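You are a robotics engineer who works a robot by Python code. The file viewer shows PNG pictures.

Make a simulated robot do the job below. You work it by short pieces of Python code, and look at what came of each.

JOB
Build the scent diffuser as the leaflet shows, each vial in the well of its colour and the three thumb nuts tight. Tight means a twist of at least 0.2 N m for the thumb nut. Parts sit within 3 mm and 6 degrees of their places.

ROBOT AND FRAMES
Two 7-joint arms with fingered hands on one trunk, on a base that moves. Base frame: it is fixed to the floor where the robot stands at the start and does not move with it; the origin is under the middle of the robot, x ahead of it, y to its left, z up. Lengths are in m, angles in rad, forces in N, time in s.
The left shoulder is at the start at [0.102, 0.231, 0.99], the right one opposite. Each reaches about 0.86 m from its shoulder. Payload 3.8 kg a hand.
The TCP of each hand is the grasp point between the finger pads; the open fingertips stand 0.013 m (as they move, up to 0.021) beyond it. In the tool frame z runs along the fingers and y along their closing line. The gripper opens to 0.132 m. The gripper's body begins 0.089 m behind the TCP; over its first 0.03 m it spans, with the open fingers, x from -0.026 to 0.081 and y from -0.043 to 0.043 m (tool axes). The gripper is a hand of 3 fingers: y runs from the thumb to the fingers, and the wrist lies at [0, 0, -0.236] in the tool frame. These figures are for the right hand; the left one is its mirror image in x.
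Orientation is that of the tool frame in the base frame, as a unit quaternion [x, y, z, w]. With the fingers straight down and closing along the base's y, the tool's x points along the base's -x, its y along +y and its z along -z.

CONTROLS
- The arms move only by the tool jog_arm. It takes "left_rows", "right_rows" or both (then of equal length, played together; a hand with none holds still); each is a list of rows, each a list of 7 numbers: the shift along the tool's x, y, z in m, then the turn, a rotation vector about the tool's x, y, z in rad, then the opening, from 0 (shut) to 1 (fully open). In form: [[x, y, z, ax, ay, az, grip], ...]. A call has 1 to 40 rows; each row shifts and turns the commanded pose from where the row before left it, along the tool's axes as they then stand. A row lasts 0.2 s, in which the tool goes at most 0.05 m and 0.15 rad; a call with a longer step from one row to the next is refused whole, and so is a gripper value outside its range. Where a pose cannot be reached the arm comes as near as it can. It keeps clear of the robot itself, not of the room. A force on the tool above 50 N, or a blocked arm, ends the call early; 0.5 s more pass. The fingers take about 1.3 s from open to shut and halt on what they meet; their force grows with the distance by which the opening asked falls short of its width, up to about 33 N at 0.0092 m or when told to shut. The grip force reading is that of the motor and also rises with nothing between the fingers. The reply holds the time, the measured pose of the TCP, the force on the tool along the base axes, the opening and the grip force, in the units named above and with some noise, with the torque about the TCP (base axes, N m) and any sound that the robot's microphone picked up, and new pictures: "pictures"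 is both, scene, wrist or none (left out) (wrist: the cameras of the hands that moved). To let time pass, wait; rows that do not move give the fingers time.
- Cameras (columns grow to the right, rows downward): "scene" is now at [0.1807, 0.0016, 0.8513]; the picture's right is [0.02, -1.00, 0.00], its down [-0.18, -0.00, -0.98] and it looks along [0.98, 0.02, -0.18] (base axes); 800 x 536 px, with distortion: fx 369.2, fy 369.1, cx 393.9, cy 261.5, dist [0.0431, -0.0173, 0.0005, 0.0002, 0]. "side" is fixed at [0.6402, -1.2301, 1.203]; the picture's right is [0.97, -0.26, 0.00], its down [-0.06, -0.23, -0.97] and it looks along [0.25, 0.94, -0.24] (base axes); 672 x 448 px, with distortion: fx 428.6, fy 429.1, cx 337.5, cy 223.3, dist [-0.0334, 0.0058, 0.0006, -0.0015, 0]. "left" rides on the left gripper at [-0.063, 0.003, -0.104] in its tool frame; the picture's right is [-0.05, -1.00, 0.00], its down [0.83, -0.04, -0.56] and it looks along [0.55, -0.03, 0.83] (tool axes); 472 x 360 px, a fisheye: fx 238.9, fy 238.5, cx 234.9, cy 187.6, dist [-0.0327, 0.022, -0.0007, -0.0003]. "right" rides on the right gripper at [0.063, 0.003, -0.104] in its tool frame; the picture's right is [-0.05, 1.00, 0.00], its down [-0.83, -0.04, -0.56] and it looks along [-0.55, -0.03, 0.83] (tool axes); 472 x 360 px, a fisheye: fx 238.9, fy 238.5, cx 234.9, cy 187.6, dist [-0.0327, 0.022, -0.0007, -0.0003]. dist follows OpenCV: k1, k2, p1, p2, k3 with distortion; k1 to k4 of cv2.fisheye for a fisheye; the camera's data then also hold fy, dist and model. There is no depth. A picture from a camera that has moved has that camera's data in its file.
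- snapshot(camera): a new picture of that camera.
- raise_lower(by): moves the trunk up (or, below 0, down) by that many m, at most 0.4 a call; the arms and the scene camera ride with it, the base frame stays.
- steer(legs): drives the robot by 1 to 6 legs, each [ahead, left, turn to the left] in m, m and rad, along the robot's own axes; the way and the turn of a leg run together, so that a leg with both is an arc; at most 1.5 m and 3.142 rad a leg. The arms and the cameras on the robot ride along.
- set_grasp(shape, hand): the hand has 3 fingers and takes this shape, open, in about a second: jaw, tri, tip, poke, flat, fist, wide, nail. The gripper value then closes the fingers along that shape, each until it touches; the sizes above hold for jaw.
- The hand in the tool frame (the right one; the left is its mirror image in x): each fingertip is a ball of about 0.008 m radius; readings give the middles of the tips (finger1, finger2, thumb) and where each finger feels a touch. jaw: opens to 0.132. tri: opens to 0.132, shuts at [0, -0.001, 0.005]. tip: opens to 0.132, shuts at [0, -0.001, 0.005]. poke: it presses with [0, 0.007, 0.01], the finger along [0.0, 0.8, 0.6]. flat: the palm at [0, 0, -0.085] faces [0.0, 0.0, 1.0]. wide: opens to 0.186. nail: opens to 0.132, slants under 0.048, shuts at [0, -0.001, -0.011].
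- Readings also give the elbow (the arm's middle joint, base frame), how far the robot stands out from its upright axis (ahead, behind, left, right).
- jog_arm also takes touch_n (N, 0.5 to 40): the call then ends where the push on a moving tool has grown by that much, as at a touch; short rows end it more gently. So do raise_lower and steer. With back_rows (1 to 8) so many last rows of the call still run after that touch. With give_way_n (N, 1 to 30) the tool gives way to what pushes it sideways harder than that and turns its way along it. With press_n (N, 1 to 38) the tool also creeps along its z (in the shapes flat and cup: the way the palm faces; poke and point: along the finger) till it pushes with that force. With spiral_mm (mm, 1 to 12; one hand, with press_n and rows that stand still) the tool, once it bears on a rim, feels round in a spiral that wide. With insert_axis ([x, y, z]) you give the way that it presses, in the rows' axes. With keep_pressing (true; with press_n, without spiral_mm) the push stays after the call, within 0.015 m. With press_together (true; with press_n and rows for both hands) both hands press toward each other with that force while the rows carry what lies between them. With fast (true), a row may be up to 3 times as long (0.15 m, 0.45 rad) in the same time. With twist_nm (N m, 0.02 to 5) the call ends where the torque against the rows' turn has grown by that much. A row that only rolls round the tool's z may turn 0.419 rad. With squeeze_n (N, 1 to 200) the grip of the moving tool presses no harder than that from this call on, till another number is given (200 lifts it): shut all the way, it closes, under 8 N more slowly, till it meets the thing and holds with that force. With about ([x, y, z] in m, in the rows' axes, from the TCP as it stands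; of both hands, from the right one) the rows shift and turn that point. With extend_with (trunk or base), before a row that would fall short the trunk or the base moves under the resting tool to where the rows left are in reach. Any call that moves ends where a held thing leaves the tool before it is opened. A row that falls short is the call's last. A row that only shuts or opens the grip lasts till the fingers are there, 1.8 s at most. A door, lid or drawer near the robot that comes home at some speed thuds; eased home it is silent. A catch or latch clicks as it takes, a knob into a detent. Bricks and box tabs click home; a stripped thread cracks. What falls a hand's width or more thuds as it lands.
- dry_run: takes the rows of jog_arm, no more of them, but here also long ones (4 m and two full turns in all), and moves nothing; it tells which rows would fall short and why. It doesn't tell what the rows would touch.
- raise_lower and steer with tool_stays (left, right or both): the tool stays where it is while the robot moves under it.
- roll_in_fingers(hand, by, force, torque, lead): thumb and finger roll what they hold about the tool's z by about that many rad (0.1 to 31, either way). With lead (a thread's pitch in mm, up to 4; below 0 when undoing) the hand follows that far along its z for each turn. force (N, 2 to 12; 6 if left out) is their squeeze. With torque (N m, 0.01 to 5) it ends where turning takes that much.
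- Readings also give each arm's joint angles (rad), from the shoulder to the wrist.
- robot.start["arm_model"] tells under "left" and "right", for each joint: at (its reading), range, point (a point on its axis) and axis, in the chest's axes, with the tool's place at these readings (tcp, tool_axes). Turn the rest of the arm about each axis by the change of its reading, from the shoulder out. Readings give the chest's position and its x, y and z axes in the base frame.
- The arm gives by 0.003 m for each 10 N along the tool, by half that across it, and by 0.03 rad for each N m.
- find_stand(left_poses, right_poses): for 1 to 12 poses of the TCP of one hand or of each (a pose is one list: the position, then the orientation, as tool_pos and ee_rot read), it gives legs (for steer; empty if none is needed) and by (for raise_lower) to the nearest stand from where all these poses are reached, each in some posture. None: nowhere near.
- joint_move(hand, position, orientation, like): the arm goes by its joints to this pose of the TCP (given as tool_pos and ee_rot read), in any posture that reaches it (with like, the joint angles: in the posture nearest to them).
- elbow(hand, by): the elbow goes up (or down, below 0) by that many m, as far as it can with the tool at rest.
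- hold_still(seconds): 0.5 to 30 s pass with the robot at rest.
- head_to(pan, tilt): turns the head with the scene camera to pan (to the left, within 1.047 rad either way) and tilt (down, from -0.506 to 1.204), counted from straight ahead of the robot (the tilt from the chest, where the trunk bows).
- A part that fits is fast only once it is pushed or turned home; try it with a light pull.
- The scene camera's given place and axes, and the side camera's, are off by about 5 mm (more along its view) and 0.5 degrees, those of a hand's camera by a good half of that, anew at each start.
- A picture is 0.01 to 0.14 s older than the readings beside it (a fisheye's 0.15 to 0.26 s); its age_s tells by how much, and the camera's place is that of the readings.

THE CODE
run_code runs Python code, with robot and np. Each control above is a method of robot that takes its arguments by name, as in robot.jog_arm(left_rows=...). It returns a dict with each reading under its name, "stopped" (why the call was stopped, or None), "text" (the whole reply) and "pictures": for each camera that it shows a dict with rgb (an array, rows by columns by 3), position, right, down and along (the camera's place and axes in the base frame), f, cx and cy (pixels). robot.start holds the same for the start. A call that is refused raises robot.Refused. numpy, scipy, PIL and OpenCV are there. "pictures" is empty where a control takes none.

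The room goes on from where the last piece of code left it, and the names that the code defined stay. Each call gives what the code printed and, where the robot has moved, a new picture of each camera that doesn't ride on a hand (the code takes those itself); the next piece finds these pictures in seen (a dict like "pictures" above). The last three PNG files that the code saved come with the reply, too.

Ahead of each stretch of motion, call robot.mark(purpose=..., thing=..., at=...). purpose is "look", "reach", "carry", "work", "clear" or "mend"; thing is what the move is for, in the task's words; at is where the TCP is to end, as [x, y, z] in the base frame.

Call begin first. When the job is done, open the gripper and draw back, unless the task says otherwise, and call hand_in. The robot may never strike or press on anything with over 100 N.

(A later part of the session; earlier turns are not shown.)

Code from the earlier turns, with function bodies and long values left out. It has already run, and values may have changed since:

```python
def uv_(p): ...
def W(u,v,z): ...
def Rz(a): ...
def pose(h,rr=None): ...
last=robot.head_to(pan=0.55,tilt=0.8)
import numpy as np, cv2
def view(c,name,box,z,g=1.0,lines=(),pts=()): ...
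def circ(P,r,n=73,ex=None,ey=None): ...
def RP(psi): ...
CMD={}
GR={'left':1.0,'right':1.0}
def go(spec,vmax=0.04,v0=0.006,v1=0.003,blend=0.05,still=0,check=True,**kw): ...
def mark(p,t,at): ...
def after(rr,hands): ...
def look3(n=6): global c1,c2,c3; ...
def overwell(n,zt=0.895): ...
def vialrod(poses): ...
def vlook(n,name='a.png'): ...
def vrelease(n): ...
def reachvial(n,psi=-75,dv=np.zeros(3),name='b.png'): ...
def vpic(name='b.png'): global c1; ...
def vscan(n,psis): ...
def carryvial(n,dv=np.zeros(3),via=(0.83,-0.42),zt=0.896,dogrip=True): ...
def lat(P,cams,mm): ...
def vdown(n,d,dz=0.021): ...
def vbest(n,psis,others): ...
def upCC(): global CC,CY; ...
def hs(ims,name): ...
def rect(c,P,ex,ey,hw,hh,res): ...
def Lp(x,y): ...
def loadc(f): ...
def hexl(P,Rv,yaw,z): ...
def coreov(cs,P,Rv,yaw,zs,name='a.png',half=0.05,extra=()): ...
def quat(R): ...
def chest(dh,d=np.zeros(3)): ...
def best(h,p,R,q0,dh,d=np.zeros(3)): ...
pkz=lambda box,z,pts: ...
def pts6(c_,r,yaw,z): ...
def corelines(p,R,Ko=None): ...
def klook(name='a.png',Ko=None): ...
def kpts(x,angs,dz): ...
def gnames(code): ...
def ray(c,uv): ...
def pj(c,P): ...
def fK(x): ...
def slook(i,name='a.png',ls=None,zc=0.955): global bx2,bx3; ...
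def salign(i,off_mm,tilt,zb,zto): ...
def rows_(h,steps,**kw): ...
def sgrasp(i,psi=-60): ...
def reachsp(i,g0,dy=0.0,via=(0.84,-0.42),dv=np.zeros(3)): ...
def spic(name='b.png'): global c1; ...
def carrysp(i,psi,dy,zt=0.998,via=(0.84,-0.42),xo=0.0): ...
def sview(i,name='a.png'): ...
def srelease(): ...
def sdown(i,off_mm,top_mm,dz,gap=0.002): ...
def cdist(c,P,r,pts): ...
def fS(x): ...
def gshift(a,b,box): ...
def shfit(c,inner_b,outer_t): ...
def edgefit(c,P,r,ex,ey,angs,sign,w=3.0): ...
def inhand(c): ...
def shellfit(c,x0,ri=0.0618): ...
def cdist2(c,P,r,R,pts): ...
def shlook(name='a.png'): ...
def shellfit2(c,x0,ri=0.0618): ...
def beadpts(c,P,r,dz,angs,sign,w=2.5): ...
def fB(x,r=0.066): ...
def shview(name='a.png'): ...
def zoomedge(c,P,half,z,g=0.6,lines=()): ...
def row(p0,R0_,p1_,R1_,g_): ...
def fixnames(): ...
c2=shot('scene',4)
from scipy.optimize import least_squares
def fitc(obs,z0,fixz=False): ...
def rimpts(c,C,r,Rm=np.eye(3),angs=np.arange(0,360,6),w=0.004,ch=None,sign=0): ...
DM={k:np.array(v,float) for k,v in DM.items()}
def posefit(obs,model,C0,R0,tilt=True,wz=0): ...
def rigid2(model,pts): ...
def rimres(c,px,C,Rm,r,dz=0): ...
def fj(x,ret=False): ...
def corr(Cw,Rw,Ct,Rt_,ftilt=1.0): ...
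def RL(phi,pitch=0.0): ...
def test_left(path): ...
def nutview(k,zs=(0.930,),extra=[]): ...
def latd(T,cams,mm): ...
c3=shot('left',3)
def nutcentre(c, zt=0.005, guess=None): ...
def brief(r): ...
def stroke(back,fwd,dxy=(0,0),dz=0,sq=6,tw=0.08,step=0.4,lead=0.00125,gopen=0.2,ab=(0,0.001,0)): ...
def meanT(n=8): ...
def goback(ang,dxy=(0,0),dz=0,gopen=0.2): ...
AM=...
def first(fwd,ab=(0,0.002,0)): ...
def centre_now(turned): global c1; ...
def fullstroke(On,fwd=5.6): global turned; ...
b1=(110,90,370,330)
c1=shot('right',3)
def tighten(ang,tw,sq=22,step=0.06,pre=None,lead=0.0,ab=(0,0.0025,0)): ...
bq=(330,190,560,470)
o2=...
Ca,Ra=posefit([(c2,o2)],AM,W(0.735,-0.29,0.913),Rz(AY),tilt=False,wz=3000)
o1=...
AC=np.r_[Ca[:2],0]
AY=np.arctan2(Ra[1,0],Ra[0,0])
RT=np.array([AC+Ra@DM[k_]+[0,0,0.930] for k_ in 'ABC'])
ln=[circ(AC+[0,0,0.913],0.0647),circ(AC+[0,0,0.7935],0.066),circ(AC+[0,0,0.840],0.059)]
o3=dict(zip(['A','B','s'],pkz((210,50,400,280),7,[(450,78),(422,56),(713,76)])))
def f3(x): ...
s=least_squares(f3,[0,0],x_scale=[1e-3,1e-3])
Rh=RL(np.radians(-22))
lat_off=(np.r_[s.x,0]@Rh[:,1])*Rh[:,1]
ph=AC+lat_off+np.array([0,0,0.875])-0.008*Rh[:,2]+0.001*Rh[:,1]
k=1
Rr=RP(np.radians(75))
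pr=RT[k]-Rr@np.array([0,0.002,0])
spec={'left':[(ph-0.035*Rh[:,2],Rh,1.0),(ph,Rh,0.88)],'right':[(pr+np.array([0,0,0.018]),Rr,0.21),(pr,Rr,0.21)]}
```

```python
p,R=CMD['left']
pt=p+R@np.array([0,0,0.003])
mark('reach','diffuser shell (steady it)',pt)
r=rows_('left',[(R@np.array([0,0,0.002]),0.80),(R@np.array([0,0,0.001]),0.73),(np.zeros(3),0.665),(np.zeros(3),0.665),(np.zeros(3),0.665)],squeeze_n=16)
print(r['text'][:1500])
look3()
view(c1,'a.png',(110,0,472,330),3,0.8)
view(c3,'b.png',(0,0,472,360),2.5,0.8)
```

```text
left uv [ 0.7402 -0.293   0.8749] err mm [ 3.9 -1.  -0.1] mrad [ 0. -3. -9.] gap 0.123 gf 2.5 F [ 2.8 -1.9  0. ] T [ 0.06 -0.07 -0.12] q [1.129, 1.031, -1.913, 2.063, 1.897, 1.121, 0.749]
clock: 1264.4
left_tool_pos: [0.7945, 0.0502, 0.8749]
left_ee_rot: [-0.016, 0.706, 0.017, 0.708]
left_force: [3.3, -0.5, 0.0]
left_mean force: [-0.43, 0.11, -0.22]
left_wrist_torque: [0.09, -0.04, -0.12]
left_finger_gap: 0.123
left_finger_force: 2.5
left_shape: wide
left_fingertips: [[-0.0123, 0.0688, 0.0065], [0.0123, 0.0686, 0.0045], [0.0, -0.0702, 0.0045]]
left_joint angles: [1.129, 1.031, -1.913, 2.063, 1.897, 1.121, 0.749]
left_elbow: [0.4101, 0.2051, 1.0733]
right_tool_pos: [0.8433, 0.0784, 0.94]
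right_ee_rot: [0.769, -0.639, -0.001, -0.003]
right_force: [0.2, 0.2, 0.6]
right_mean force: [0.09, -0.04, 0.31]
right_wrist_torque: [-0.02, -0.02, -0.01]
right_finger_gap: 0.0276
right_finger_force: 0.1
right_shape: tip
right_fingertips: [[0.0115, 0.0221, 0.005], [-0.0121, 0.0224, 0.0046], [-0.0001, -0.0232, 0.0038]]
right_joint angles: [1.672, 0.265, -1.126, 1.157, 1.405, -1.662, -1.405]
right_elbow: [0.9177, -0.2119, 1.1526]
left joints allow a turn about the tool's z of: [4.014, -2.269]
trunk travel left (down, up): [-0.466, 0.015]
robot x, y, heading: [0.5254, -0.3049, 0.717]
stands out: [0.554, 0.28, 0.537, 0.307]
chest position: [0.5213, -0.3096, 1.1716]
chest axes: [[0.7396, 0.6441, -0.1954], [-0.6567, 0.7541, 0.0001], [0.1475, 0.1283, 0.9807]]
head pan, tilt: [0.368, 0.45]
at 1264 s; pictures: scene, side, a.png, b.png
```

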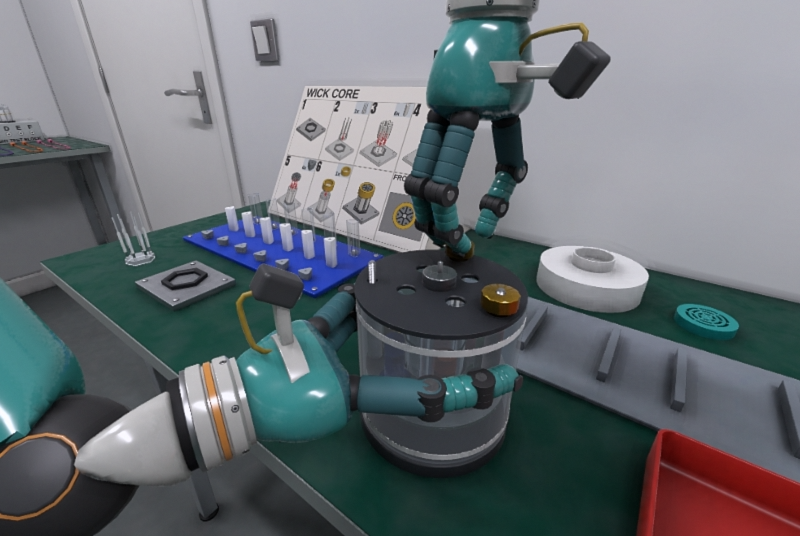

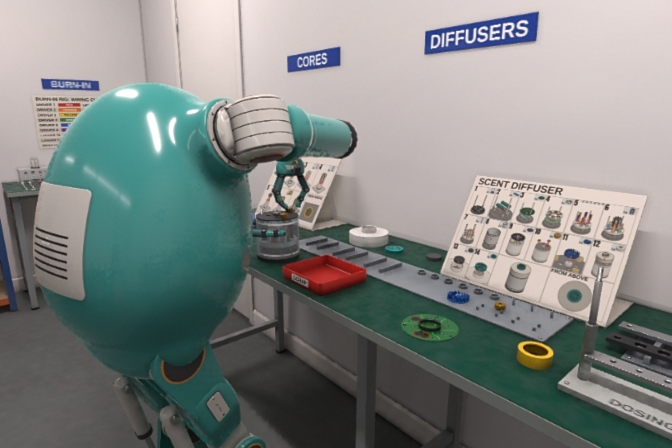

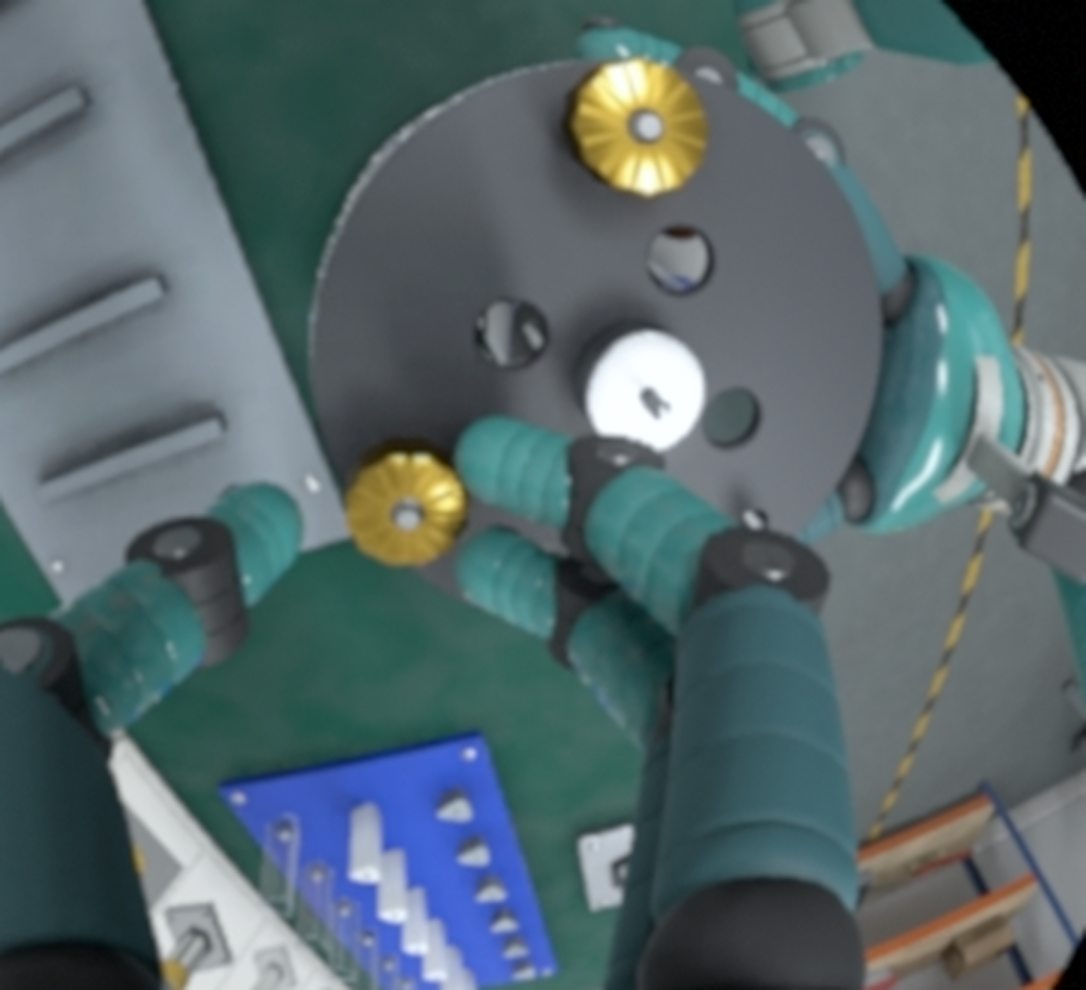

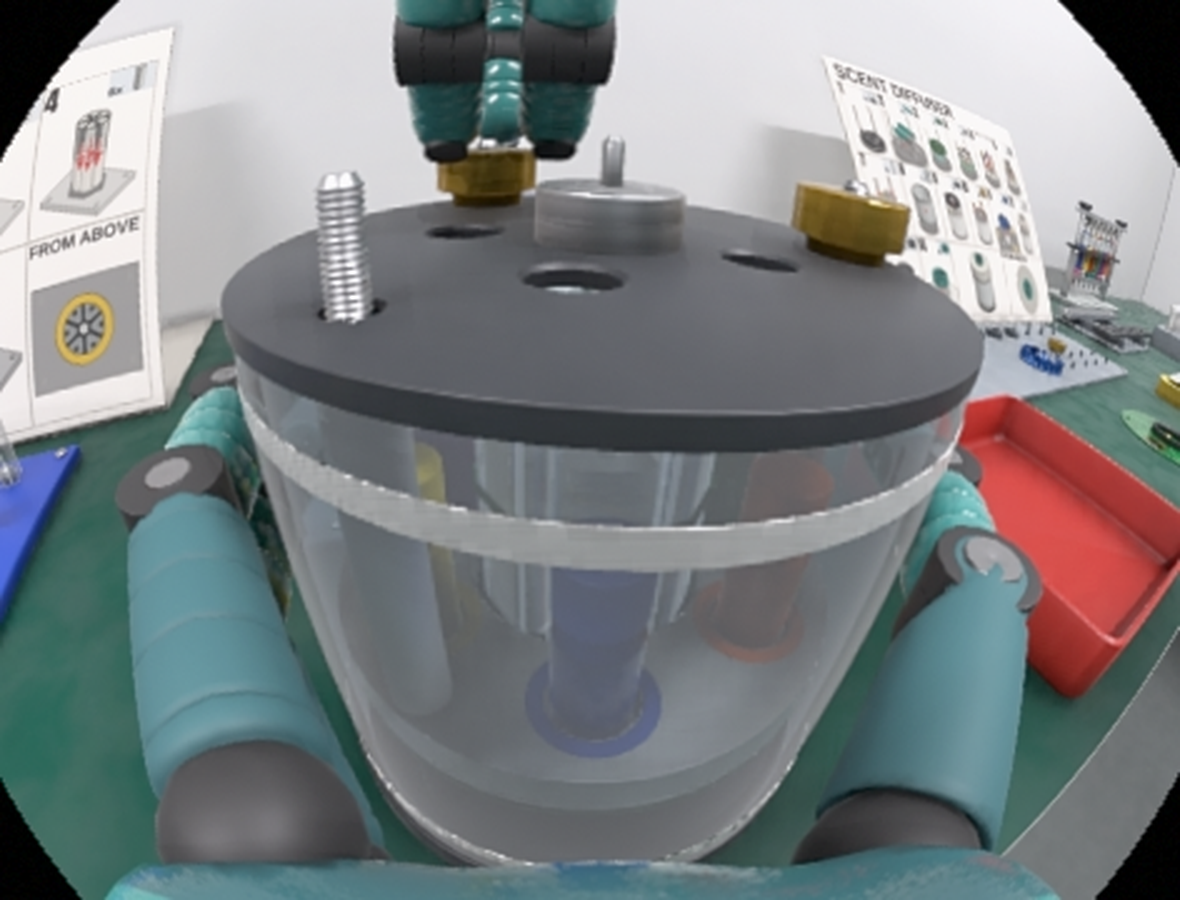

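```python
r=robot.hold_still(seconds=0.5); after(r,['left'])
print([l for l in r['text'].split('\n') if 'left' in l or 'heard' in l])
look3()
b1=(150,10,420,270)
view(c1,'a.png',b1,6,0.8)
b2=(340,220,540,340)
view(c2,'b.png',b2,8,0.7,lines=[np.array([T,T-[0,0,0.017]]) for T in RT])
print({k:v for k,v in AM.items()})
```

```text
* left_touch : [[-0.0119, 0.0638, -0.0004], [0.0124, 0.0638, 0.0004], [0.0001, -0.0646, -0.0023]]
left uv [ 0.7398 -0.2929  0.8748] err mm [ 3.5 -0.9 -0.2] mrad [-1. -3. -2.] gap 0.1249 gf 6.8 F [ 0.1 -0.5 -0.4] T [-0.02 -0.02 -0.03] q [1.127, 1.03, -1.911, 2.066, 1.901, 1.124, 0.745]
['left_tool_pos: [0.7941, 0.0501, 0.8748]', 'left_ee_rot: [-0.019, 0.706, 0.019, 0.708]', 'left_force: [0.3, -0.4, -0.4]', 'left_mean force: [2.72, -0.12, -0.27]', 'left_wrist_torque: [-0.01, -0.03, -0.03]', 'left_finger_gap: 0.1249', 'left_finger_force: 6.8', 'left_shape: wide', 'left_fingertips: [[-0.0121, 0.0707, 0.005], [0.0115, 0.0713, 0.0053], [0.0006, -0.0717, 0.004]]', 'left_touch: [[-0.0119, 0.0638, -0.0004], [0.0124, 0.0638, 0.0004], [0.0001, -0.0646, -0.0023]]', 'left_joint angles: [1.127, 1.03, -1.911, 2.066, 1.901, 1.124, 0.745]', 'left_elbow: [0.413, 0.2063, 1.074]', 'trunk travel left (down, up): [-0.466, 0.015]']
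{'A': array([-0.0178,  0.0489,  0.017 ]), 'B': array([0.052, 0.   , 0.017]), 'C': array([-0.0178, -0.0489,  0.017 ]), 's': array([0.    , 0.    , 0.0195]), 'm': array([0.    , 0.    , 0.0102]), 'v1': array([-0.0191,  0.0191,  0.    ]), 'v4': array([-0.0191, -0.0191,  0.    ]), 'v3': array([ 0.0191, -0.0191,  0.    ]), 'v2': array([0.0191, 0.0191, 0.    ])}
at 1265 s; pictures: scene, side, a.png, b.png
```

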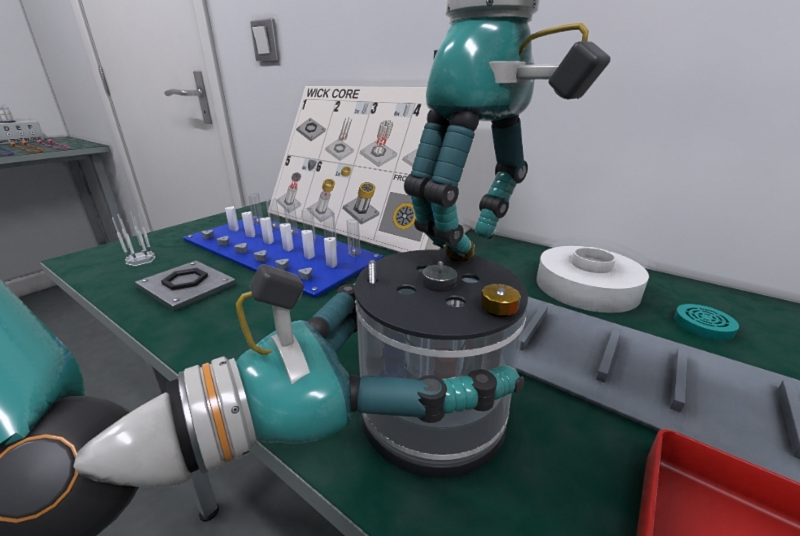

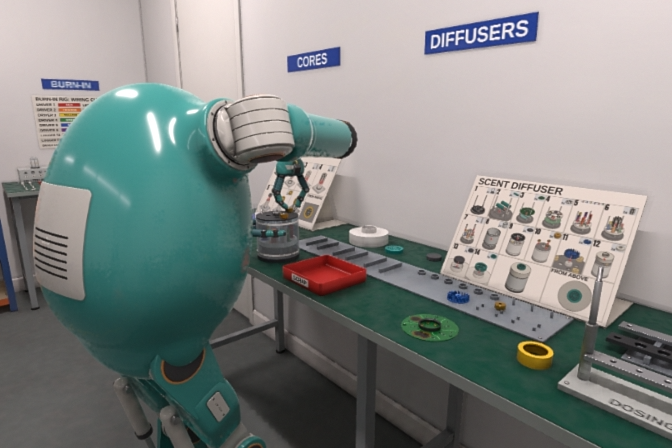

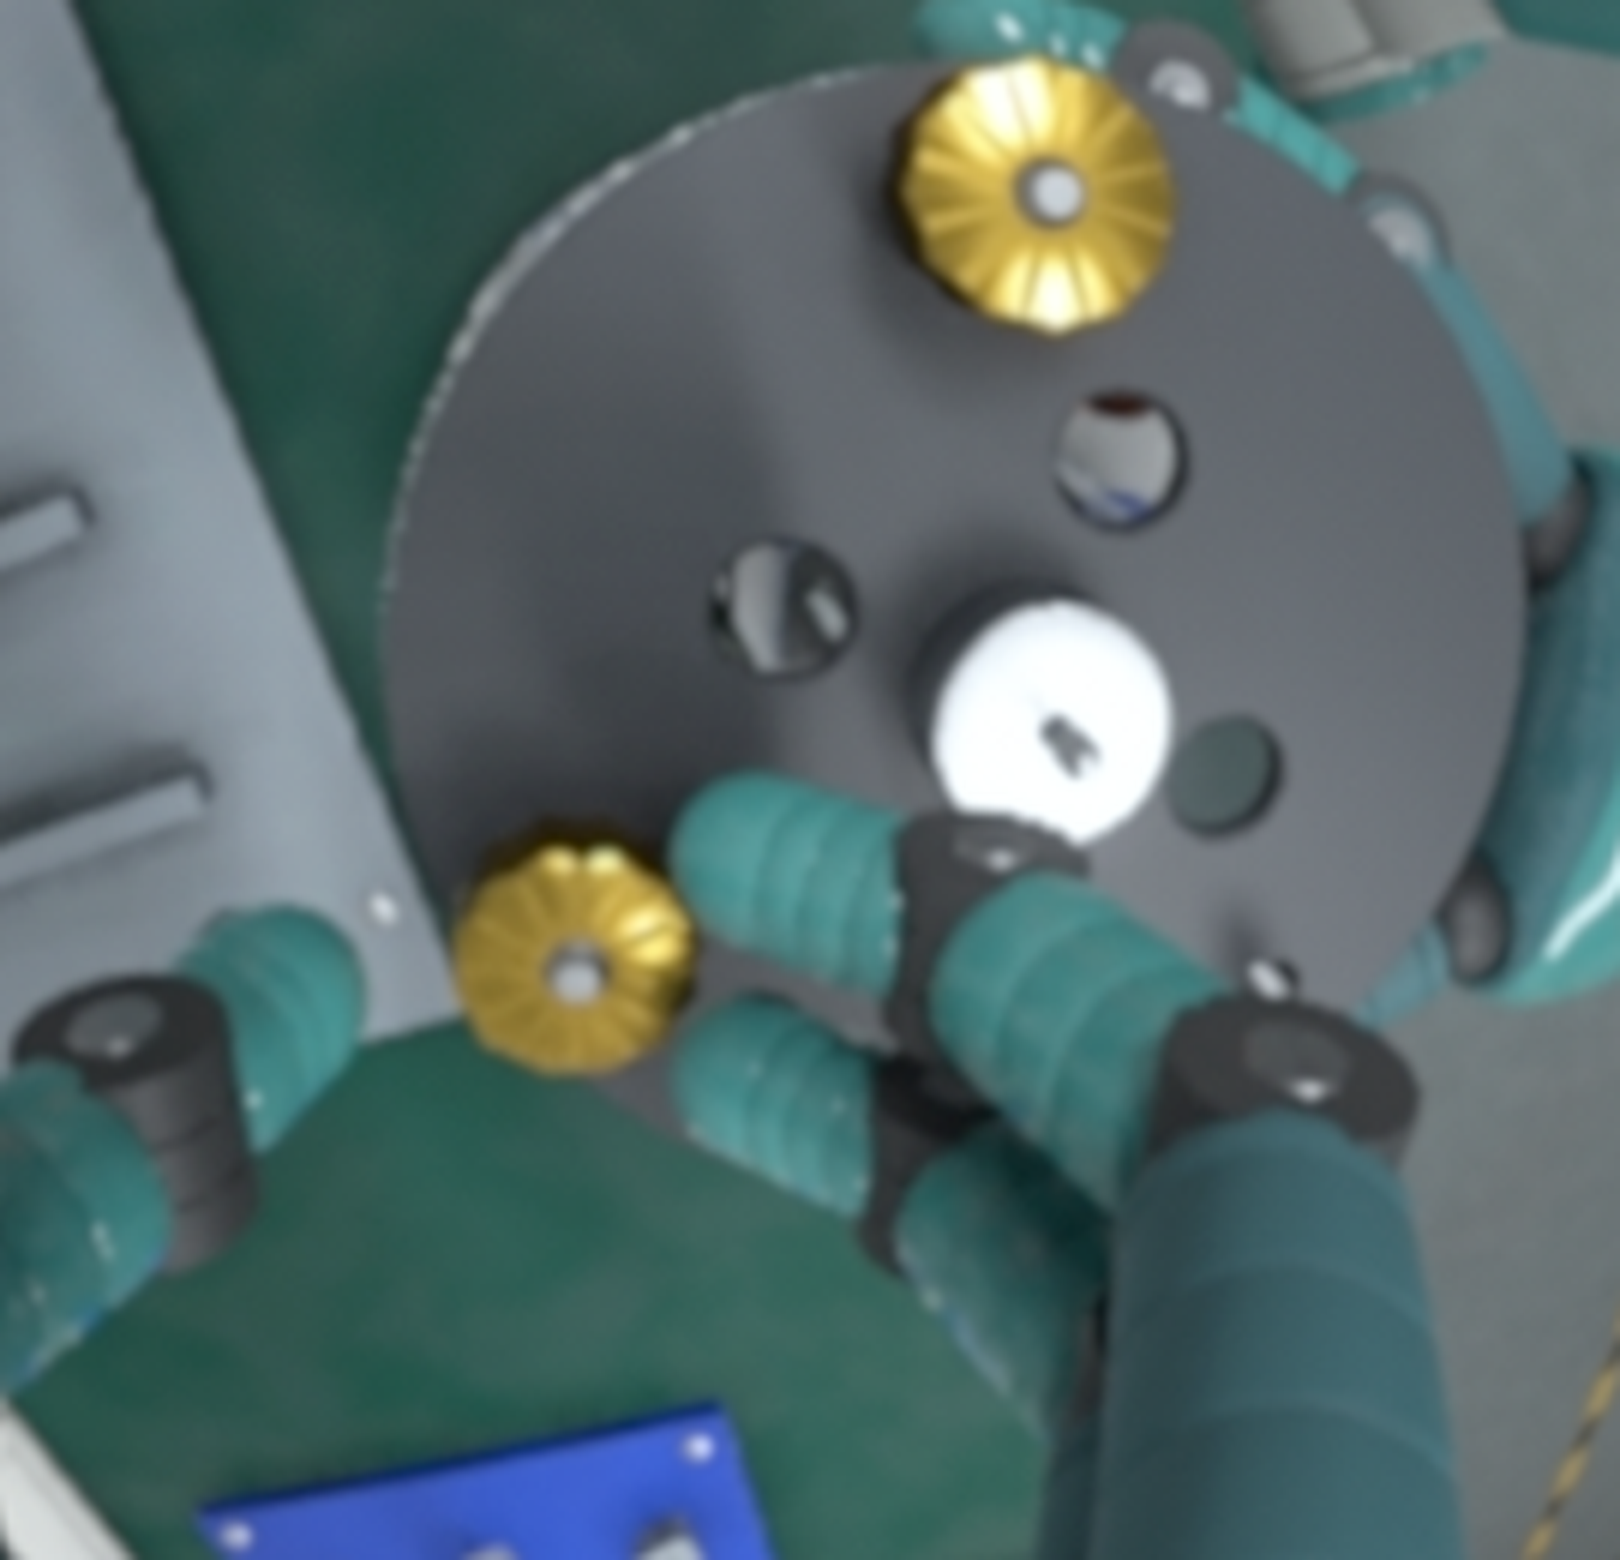

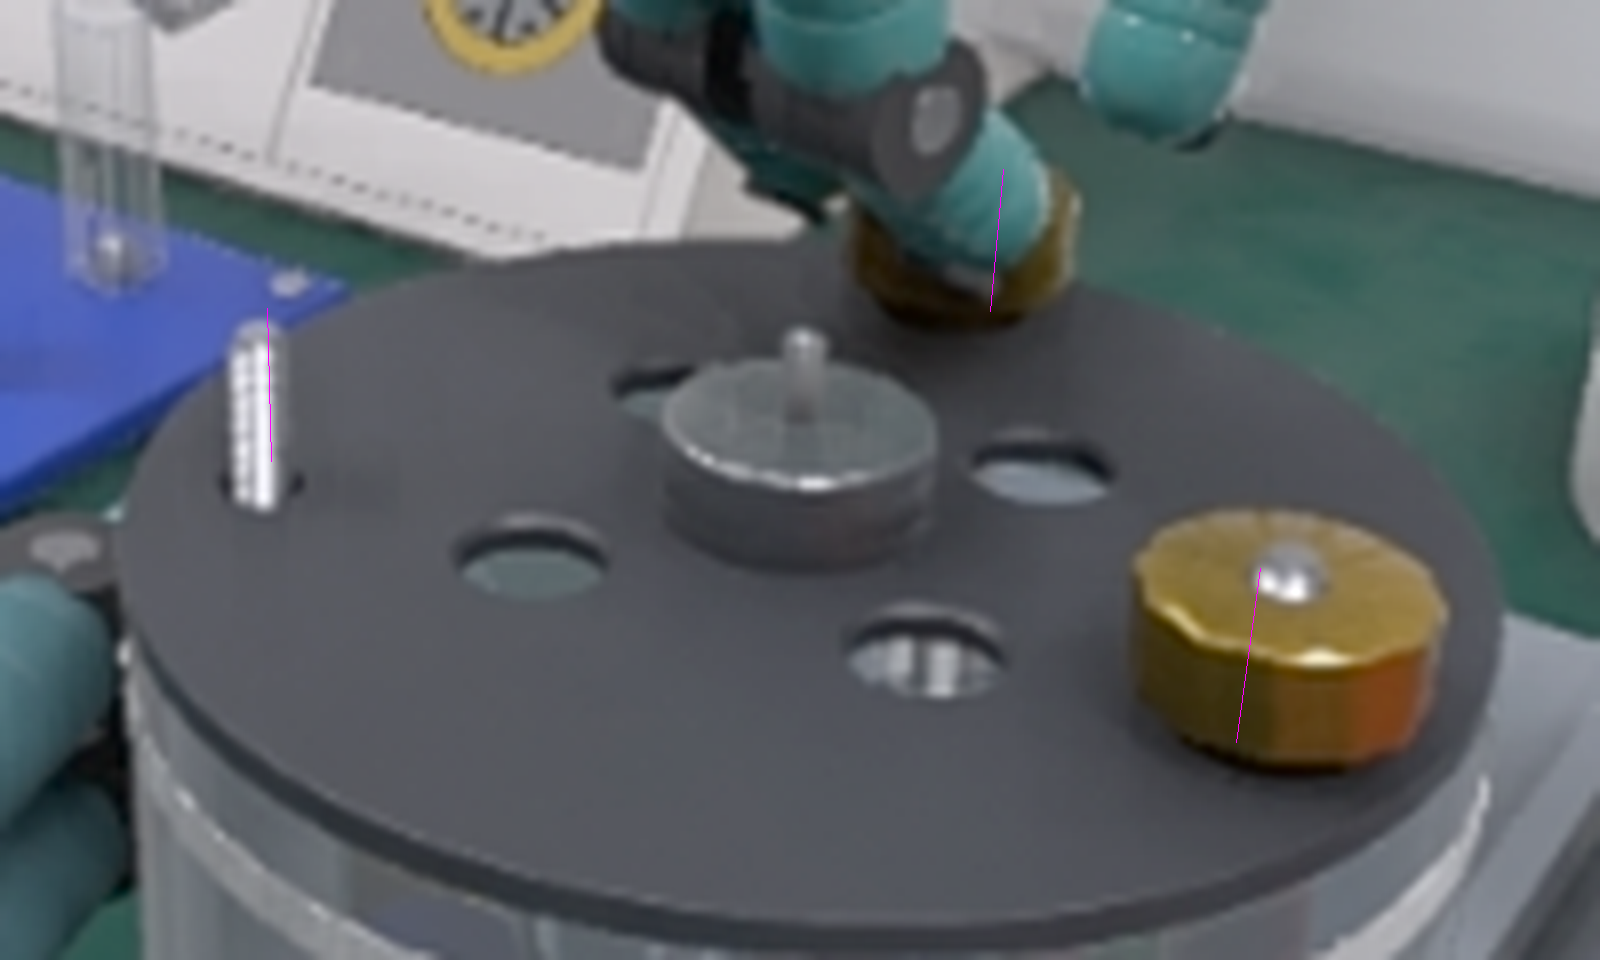

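```python
mark('work','diffuser shell (steady it)',CMD['left'][0])
r=rows_('left',[(np.zeros(3),0.648),(np.zeros(3),0.648),(np.zeros(3),0.648),(np.zeros(3),0.648)],squeeze_n=15)
print([l for l in r['text'].split('\n') if 'left' in l or 'heard' in l])
look3()
view(c1,'a.png',b1,6,0.8)
view(c2,'b.png',b2,8,0.7,lines=[np.array([T,T-[0,0,0.017]]) for T in RT])
```

```text
* left_touch : [[-0.0125, 0.0639, -0.0006], [0.0117, 0.0634, -0.0013], [0.0004, -0.0651, -0.0033]]
left uv [ 0.74   -0.2927  0.8746] err mm [ 3.8 -0.7 -0.4] mrad [-1. -3.  1.] gap 0.1198 gf 1.9 F [1.7 1.1 0.9] T [-0.06 -0.04 -0.03] q [1.127, 1.03, -1.911, 2.066, 1.902, 1.126, 0.744]
['left_tool_pos: [0.7942, 0.0504, 0.8746]', 'left_ee_rot: [-0.02, 0.706, 0.02, 0.708]', 'left_force: [1.1, 1.7, 0.9]', 'left_mean force: [1.72, -0.12, 0.02]', 'left_wrist_torque: [-0.04, -0.06, -0.03]', 'left_finger_gap: 0.1198', 'left_finger_force: 1.9', 'left_shape: wide', 'left_fingertips: [[-0.0117, 0.07, 0.0047], [0.0115, 0.0701, 0.0054], [-0.0004, -0.0706, 0.0027]]', 'left_touch: [[-0.0125, 0.0639, -0.0006], [0.0117, 0.0634, -0.0013], [0.0004, -0.0651, -0.0033]]', 'left_joint angles: [1.127, 1.03, -1.911, 2.066, 1.902, 1.126, 0.744]', 'left_elbow: [0.413, 0.2063, 1.074]', "left joints allow a turn about the tool's z of: [4.014, -2.269]", 'trunk travel left (down, up): [-0.466, 0.015]']
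at 1266 s; pictures: scene, side, a.png, b.png
```

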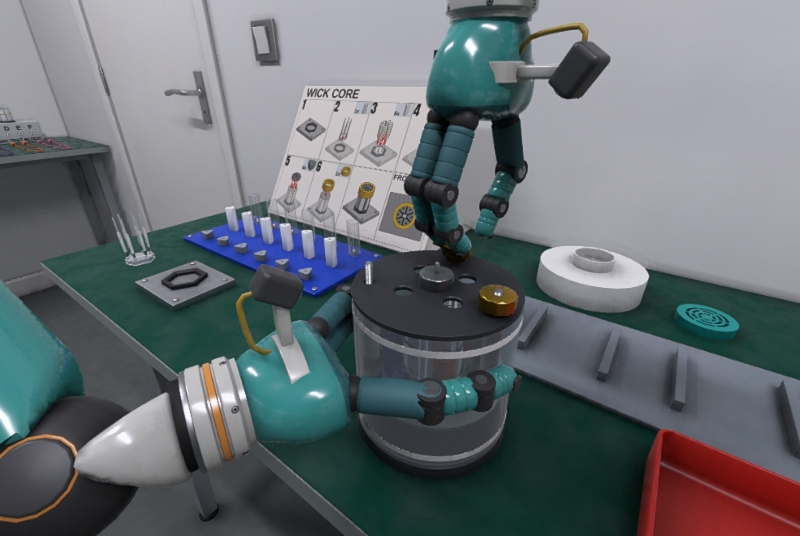

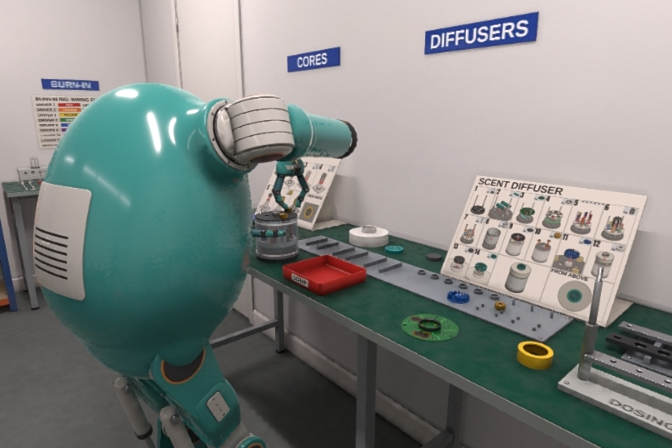

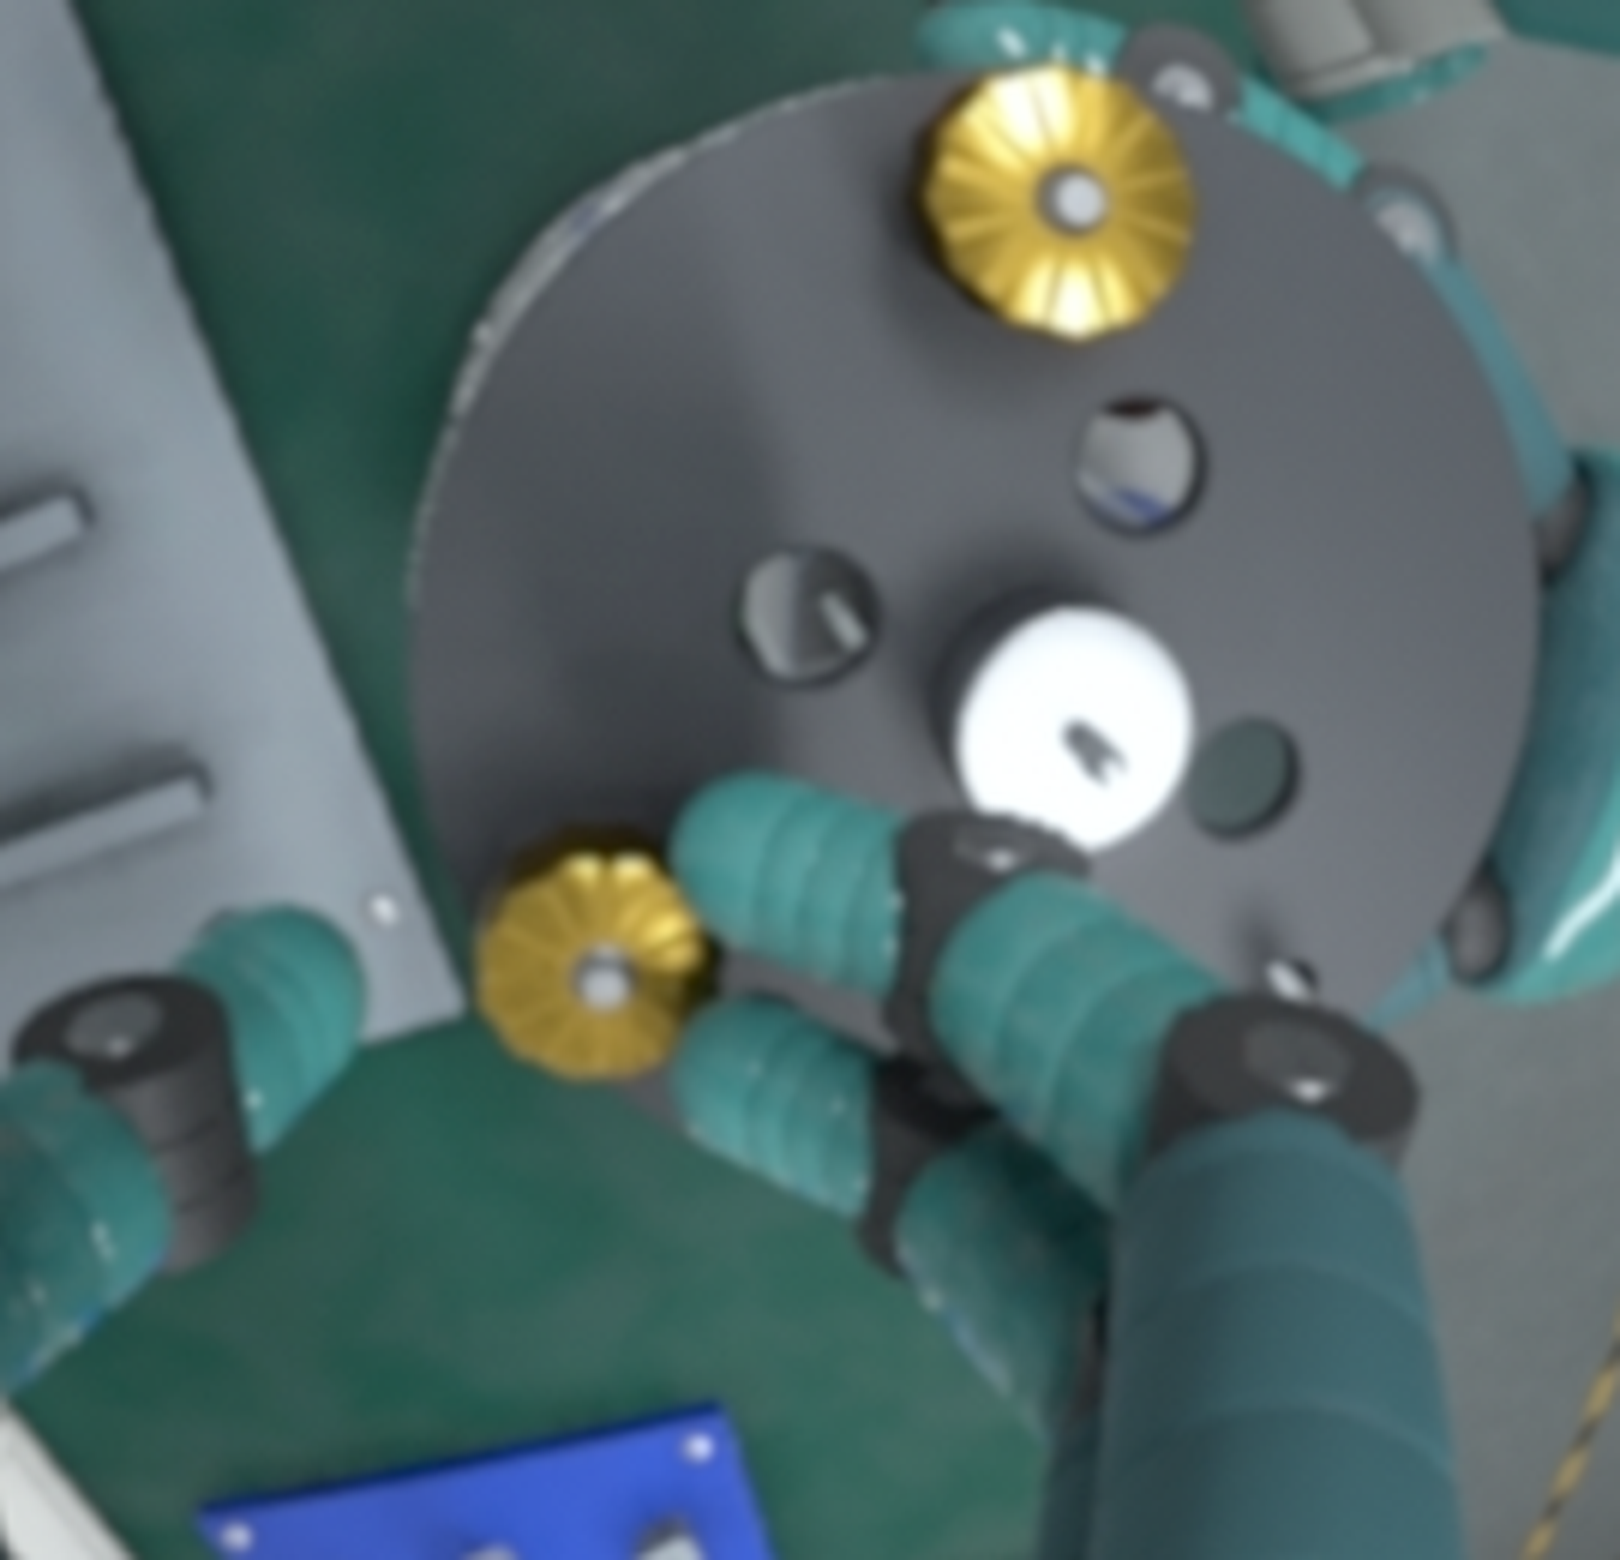

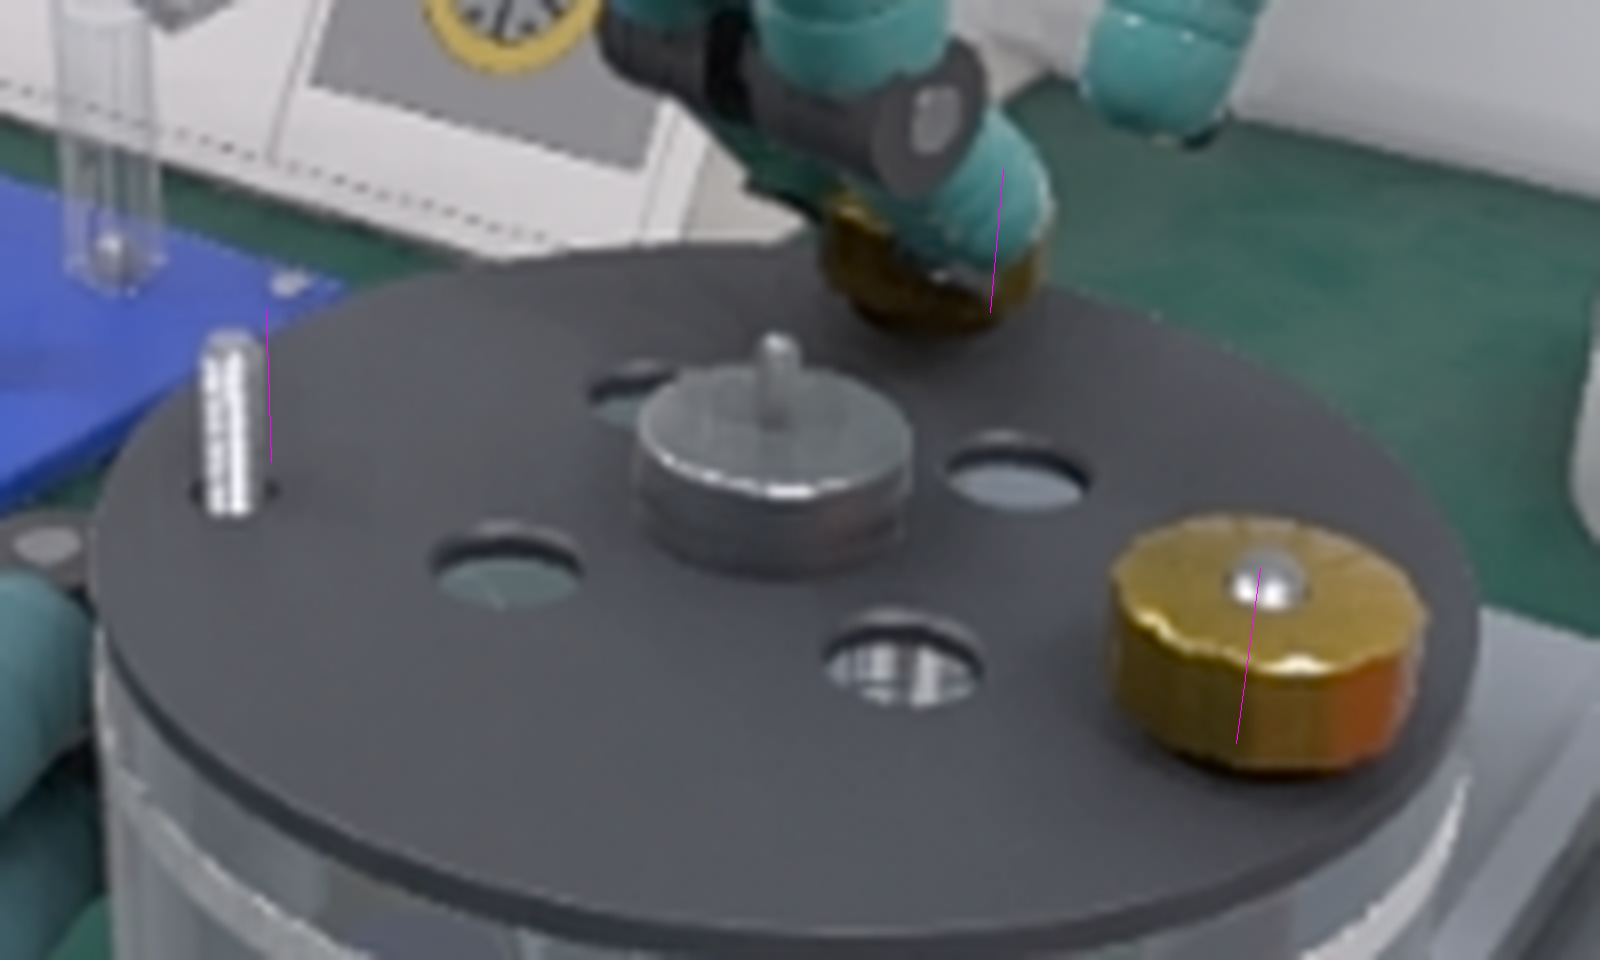

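```python
for i in range(4):
    r=robot.hold_still(seconds=0.5)
    print(r['left_finger_gap'],r['left_finger_force'],r['left_fingertips'],r.get('left_touch'),r['left_force'],r['left_mean force'],r['left_wrist_torque'],r['left_tool_pos'])
after(r,[])
look3()
view(c1,'a.png',b1,6,0.8)
view(c3,'b.png',(0,0,472,360),2.5,0.8)
```

```text
0.1215 2.5 [[-0.0119, 0.0716, 0.0038], [0.0119, 0.0711, 0.0045], [0.0002, -0.0721, 0.003]] [[-0.0123, 0.0641, -0.002], [0.0121, 0.0642, -0.002], [0.0003, -0.0654, -0.0028]] [0.8, 0.2, -0.2] [3.0, 0.88, -0.01] [0.06, -0.02, -0.04] [0.7943, 0.0504, 0.8749]
0.1211 1.2 [[-0.0119, 0.0716, 0.0038], [0.0119, 0.0703, 0.0045], [0.0, -0.0703, 0.0033]] None [4.5, -0.5, -0.1] [3.32, 0.44, -0.22] [0.09, 0.0, 0.01] [0.7944, 0.0501, 0.8748]
0.1207 4.8 [[-0.0117, 0.0696, 0.0042], [0.0124, 0.0703, 0.0049], [-0.0002, -0.0696, 0.0026]] None [5.0, 0.4, -0.2] [3.12, -0.17, -0.01] [0.05, -0.02, 0.0] [0.7943, 0.0506, 0.8745]
0.1214 1.0 [[-0.0115, 0.0706, 0.004], [0.0122, 0.0714, 0.0038], [0.0001, -0.0728, 0.0033]] None [5.9, -0.5, 0.1] [3.31, 0.36, -0.33] [0.04, -0.11, 0.1] [0.7946, 0.0501, 0.8747]
at 1269 s; pictures: scene, side, a.png, b.png
```

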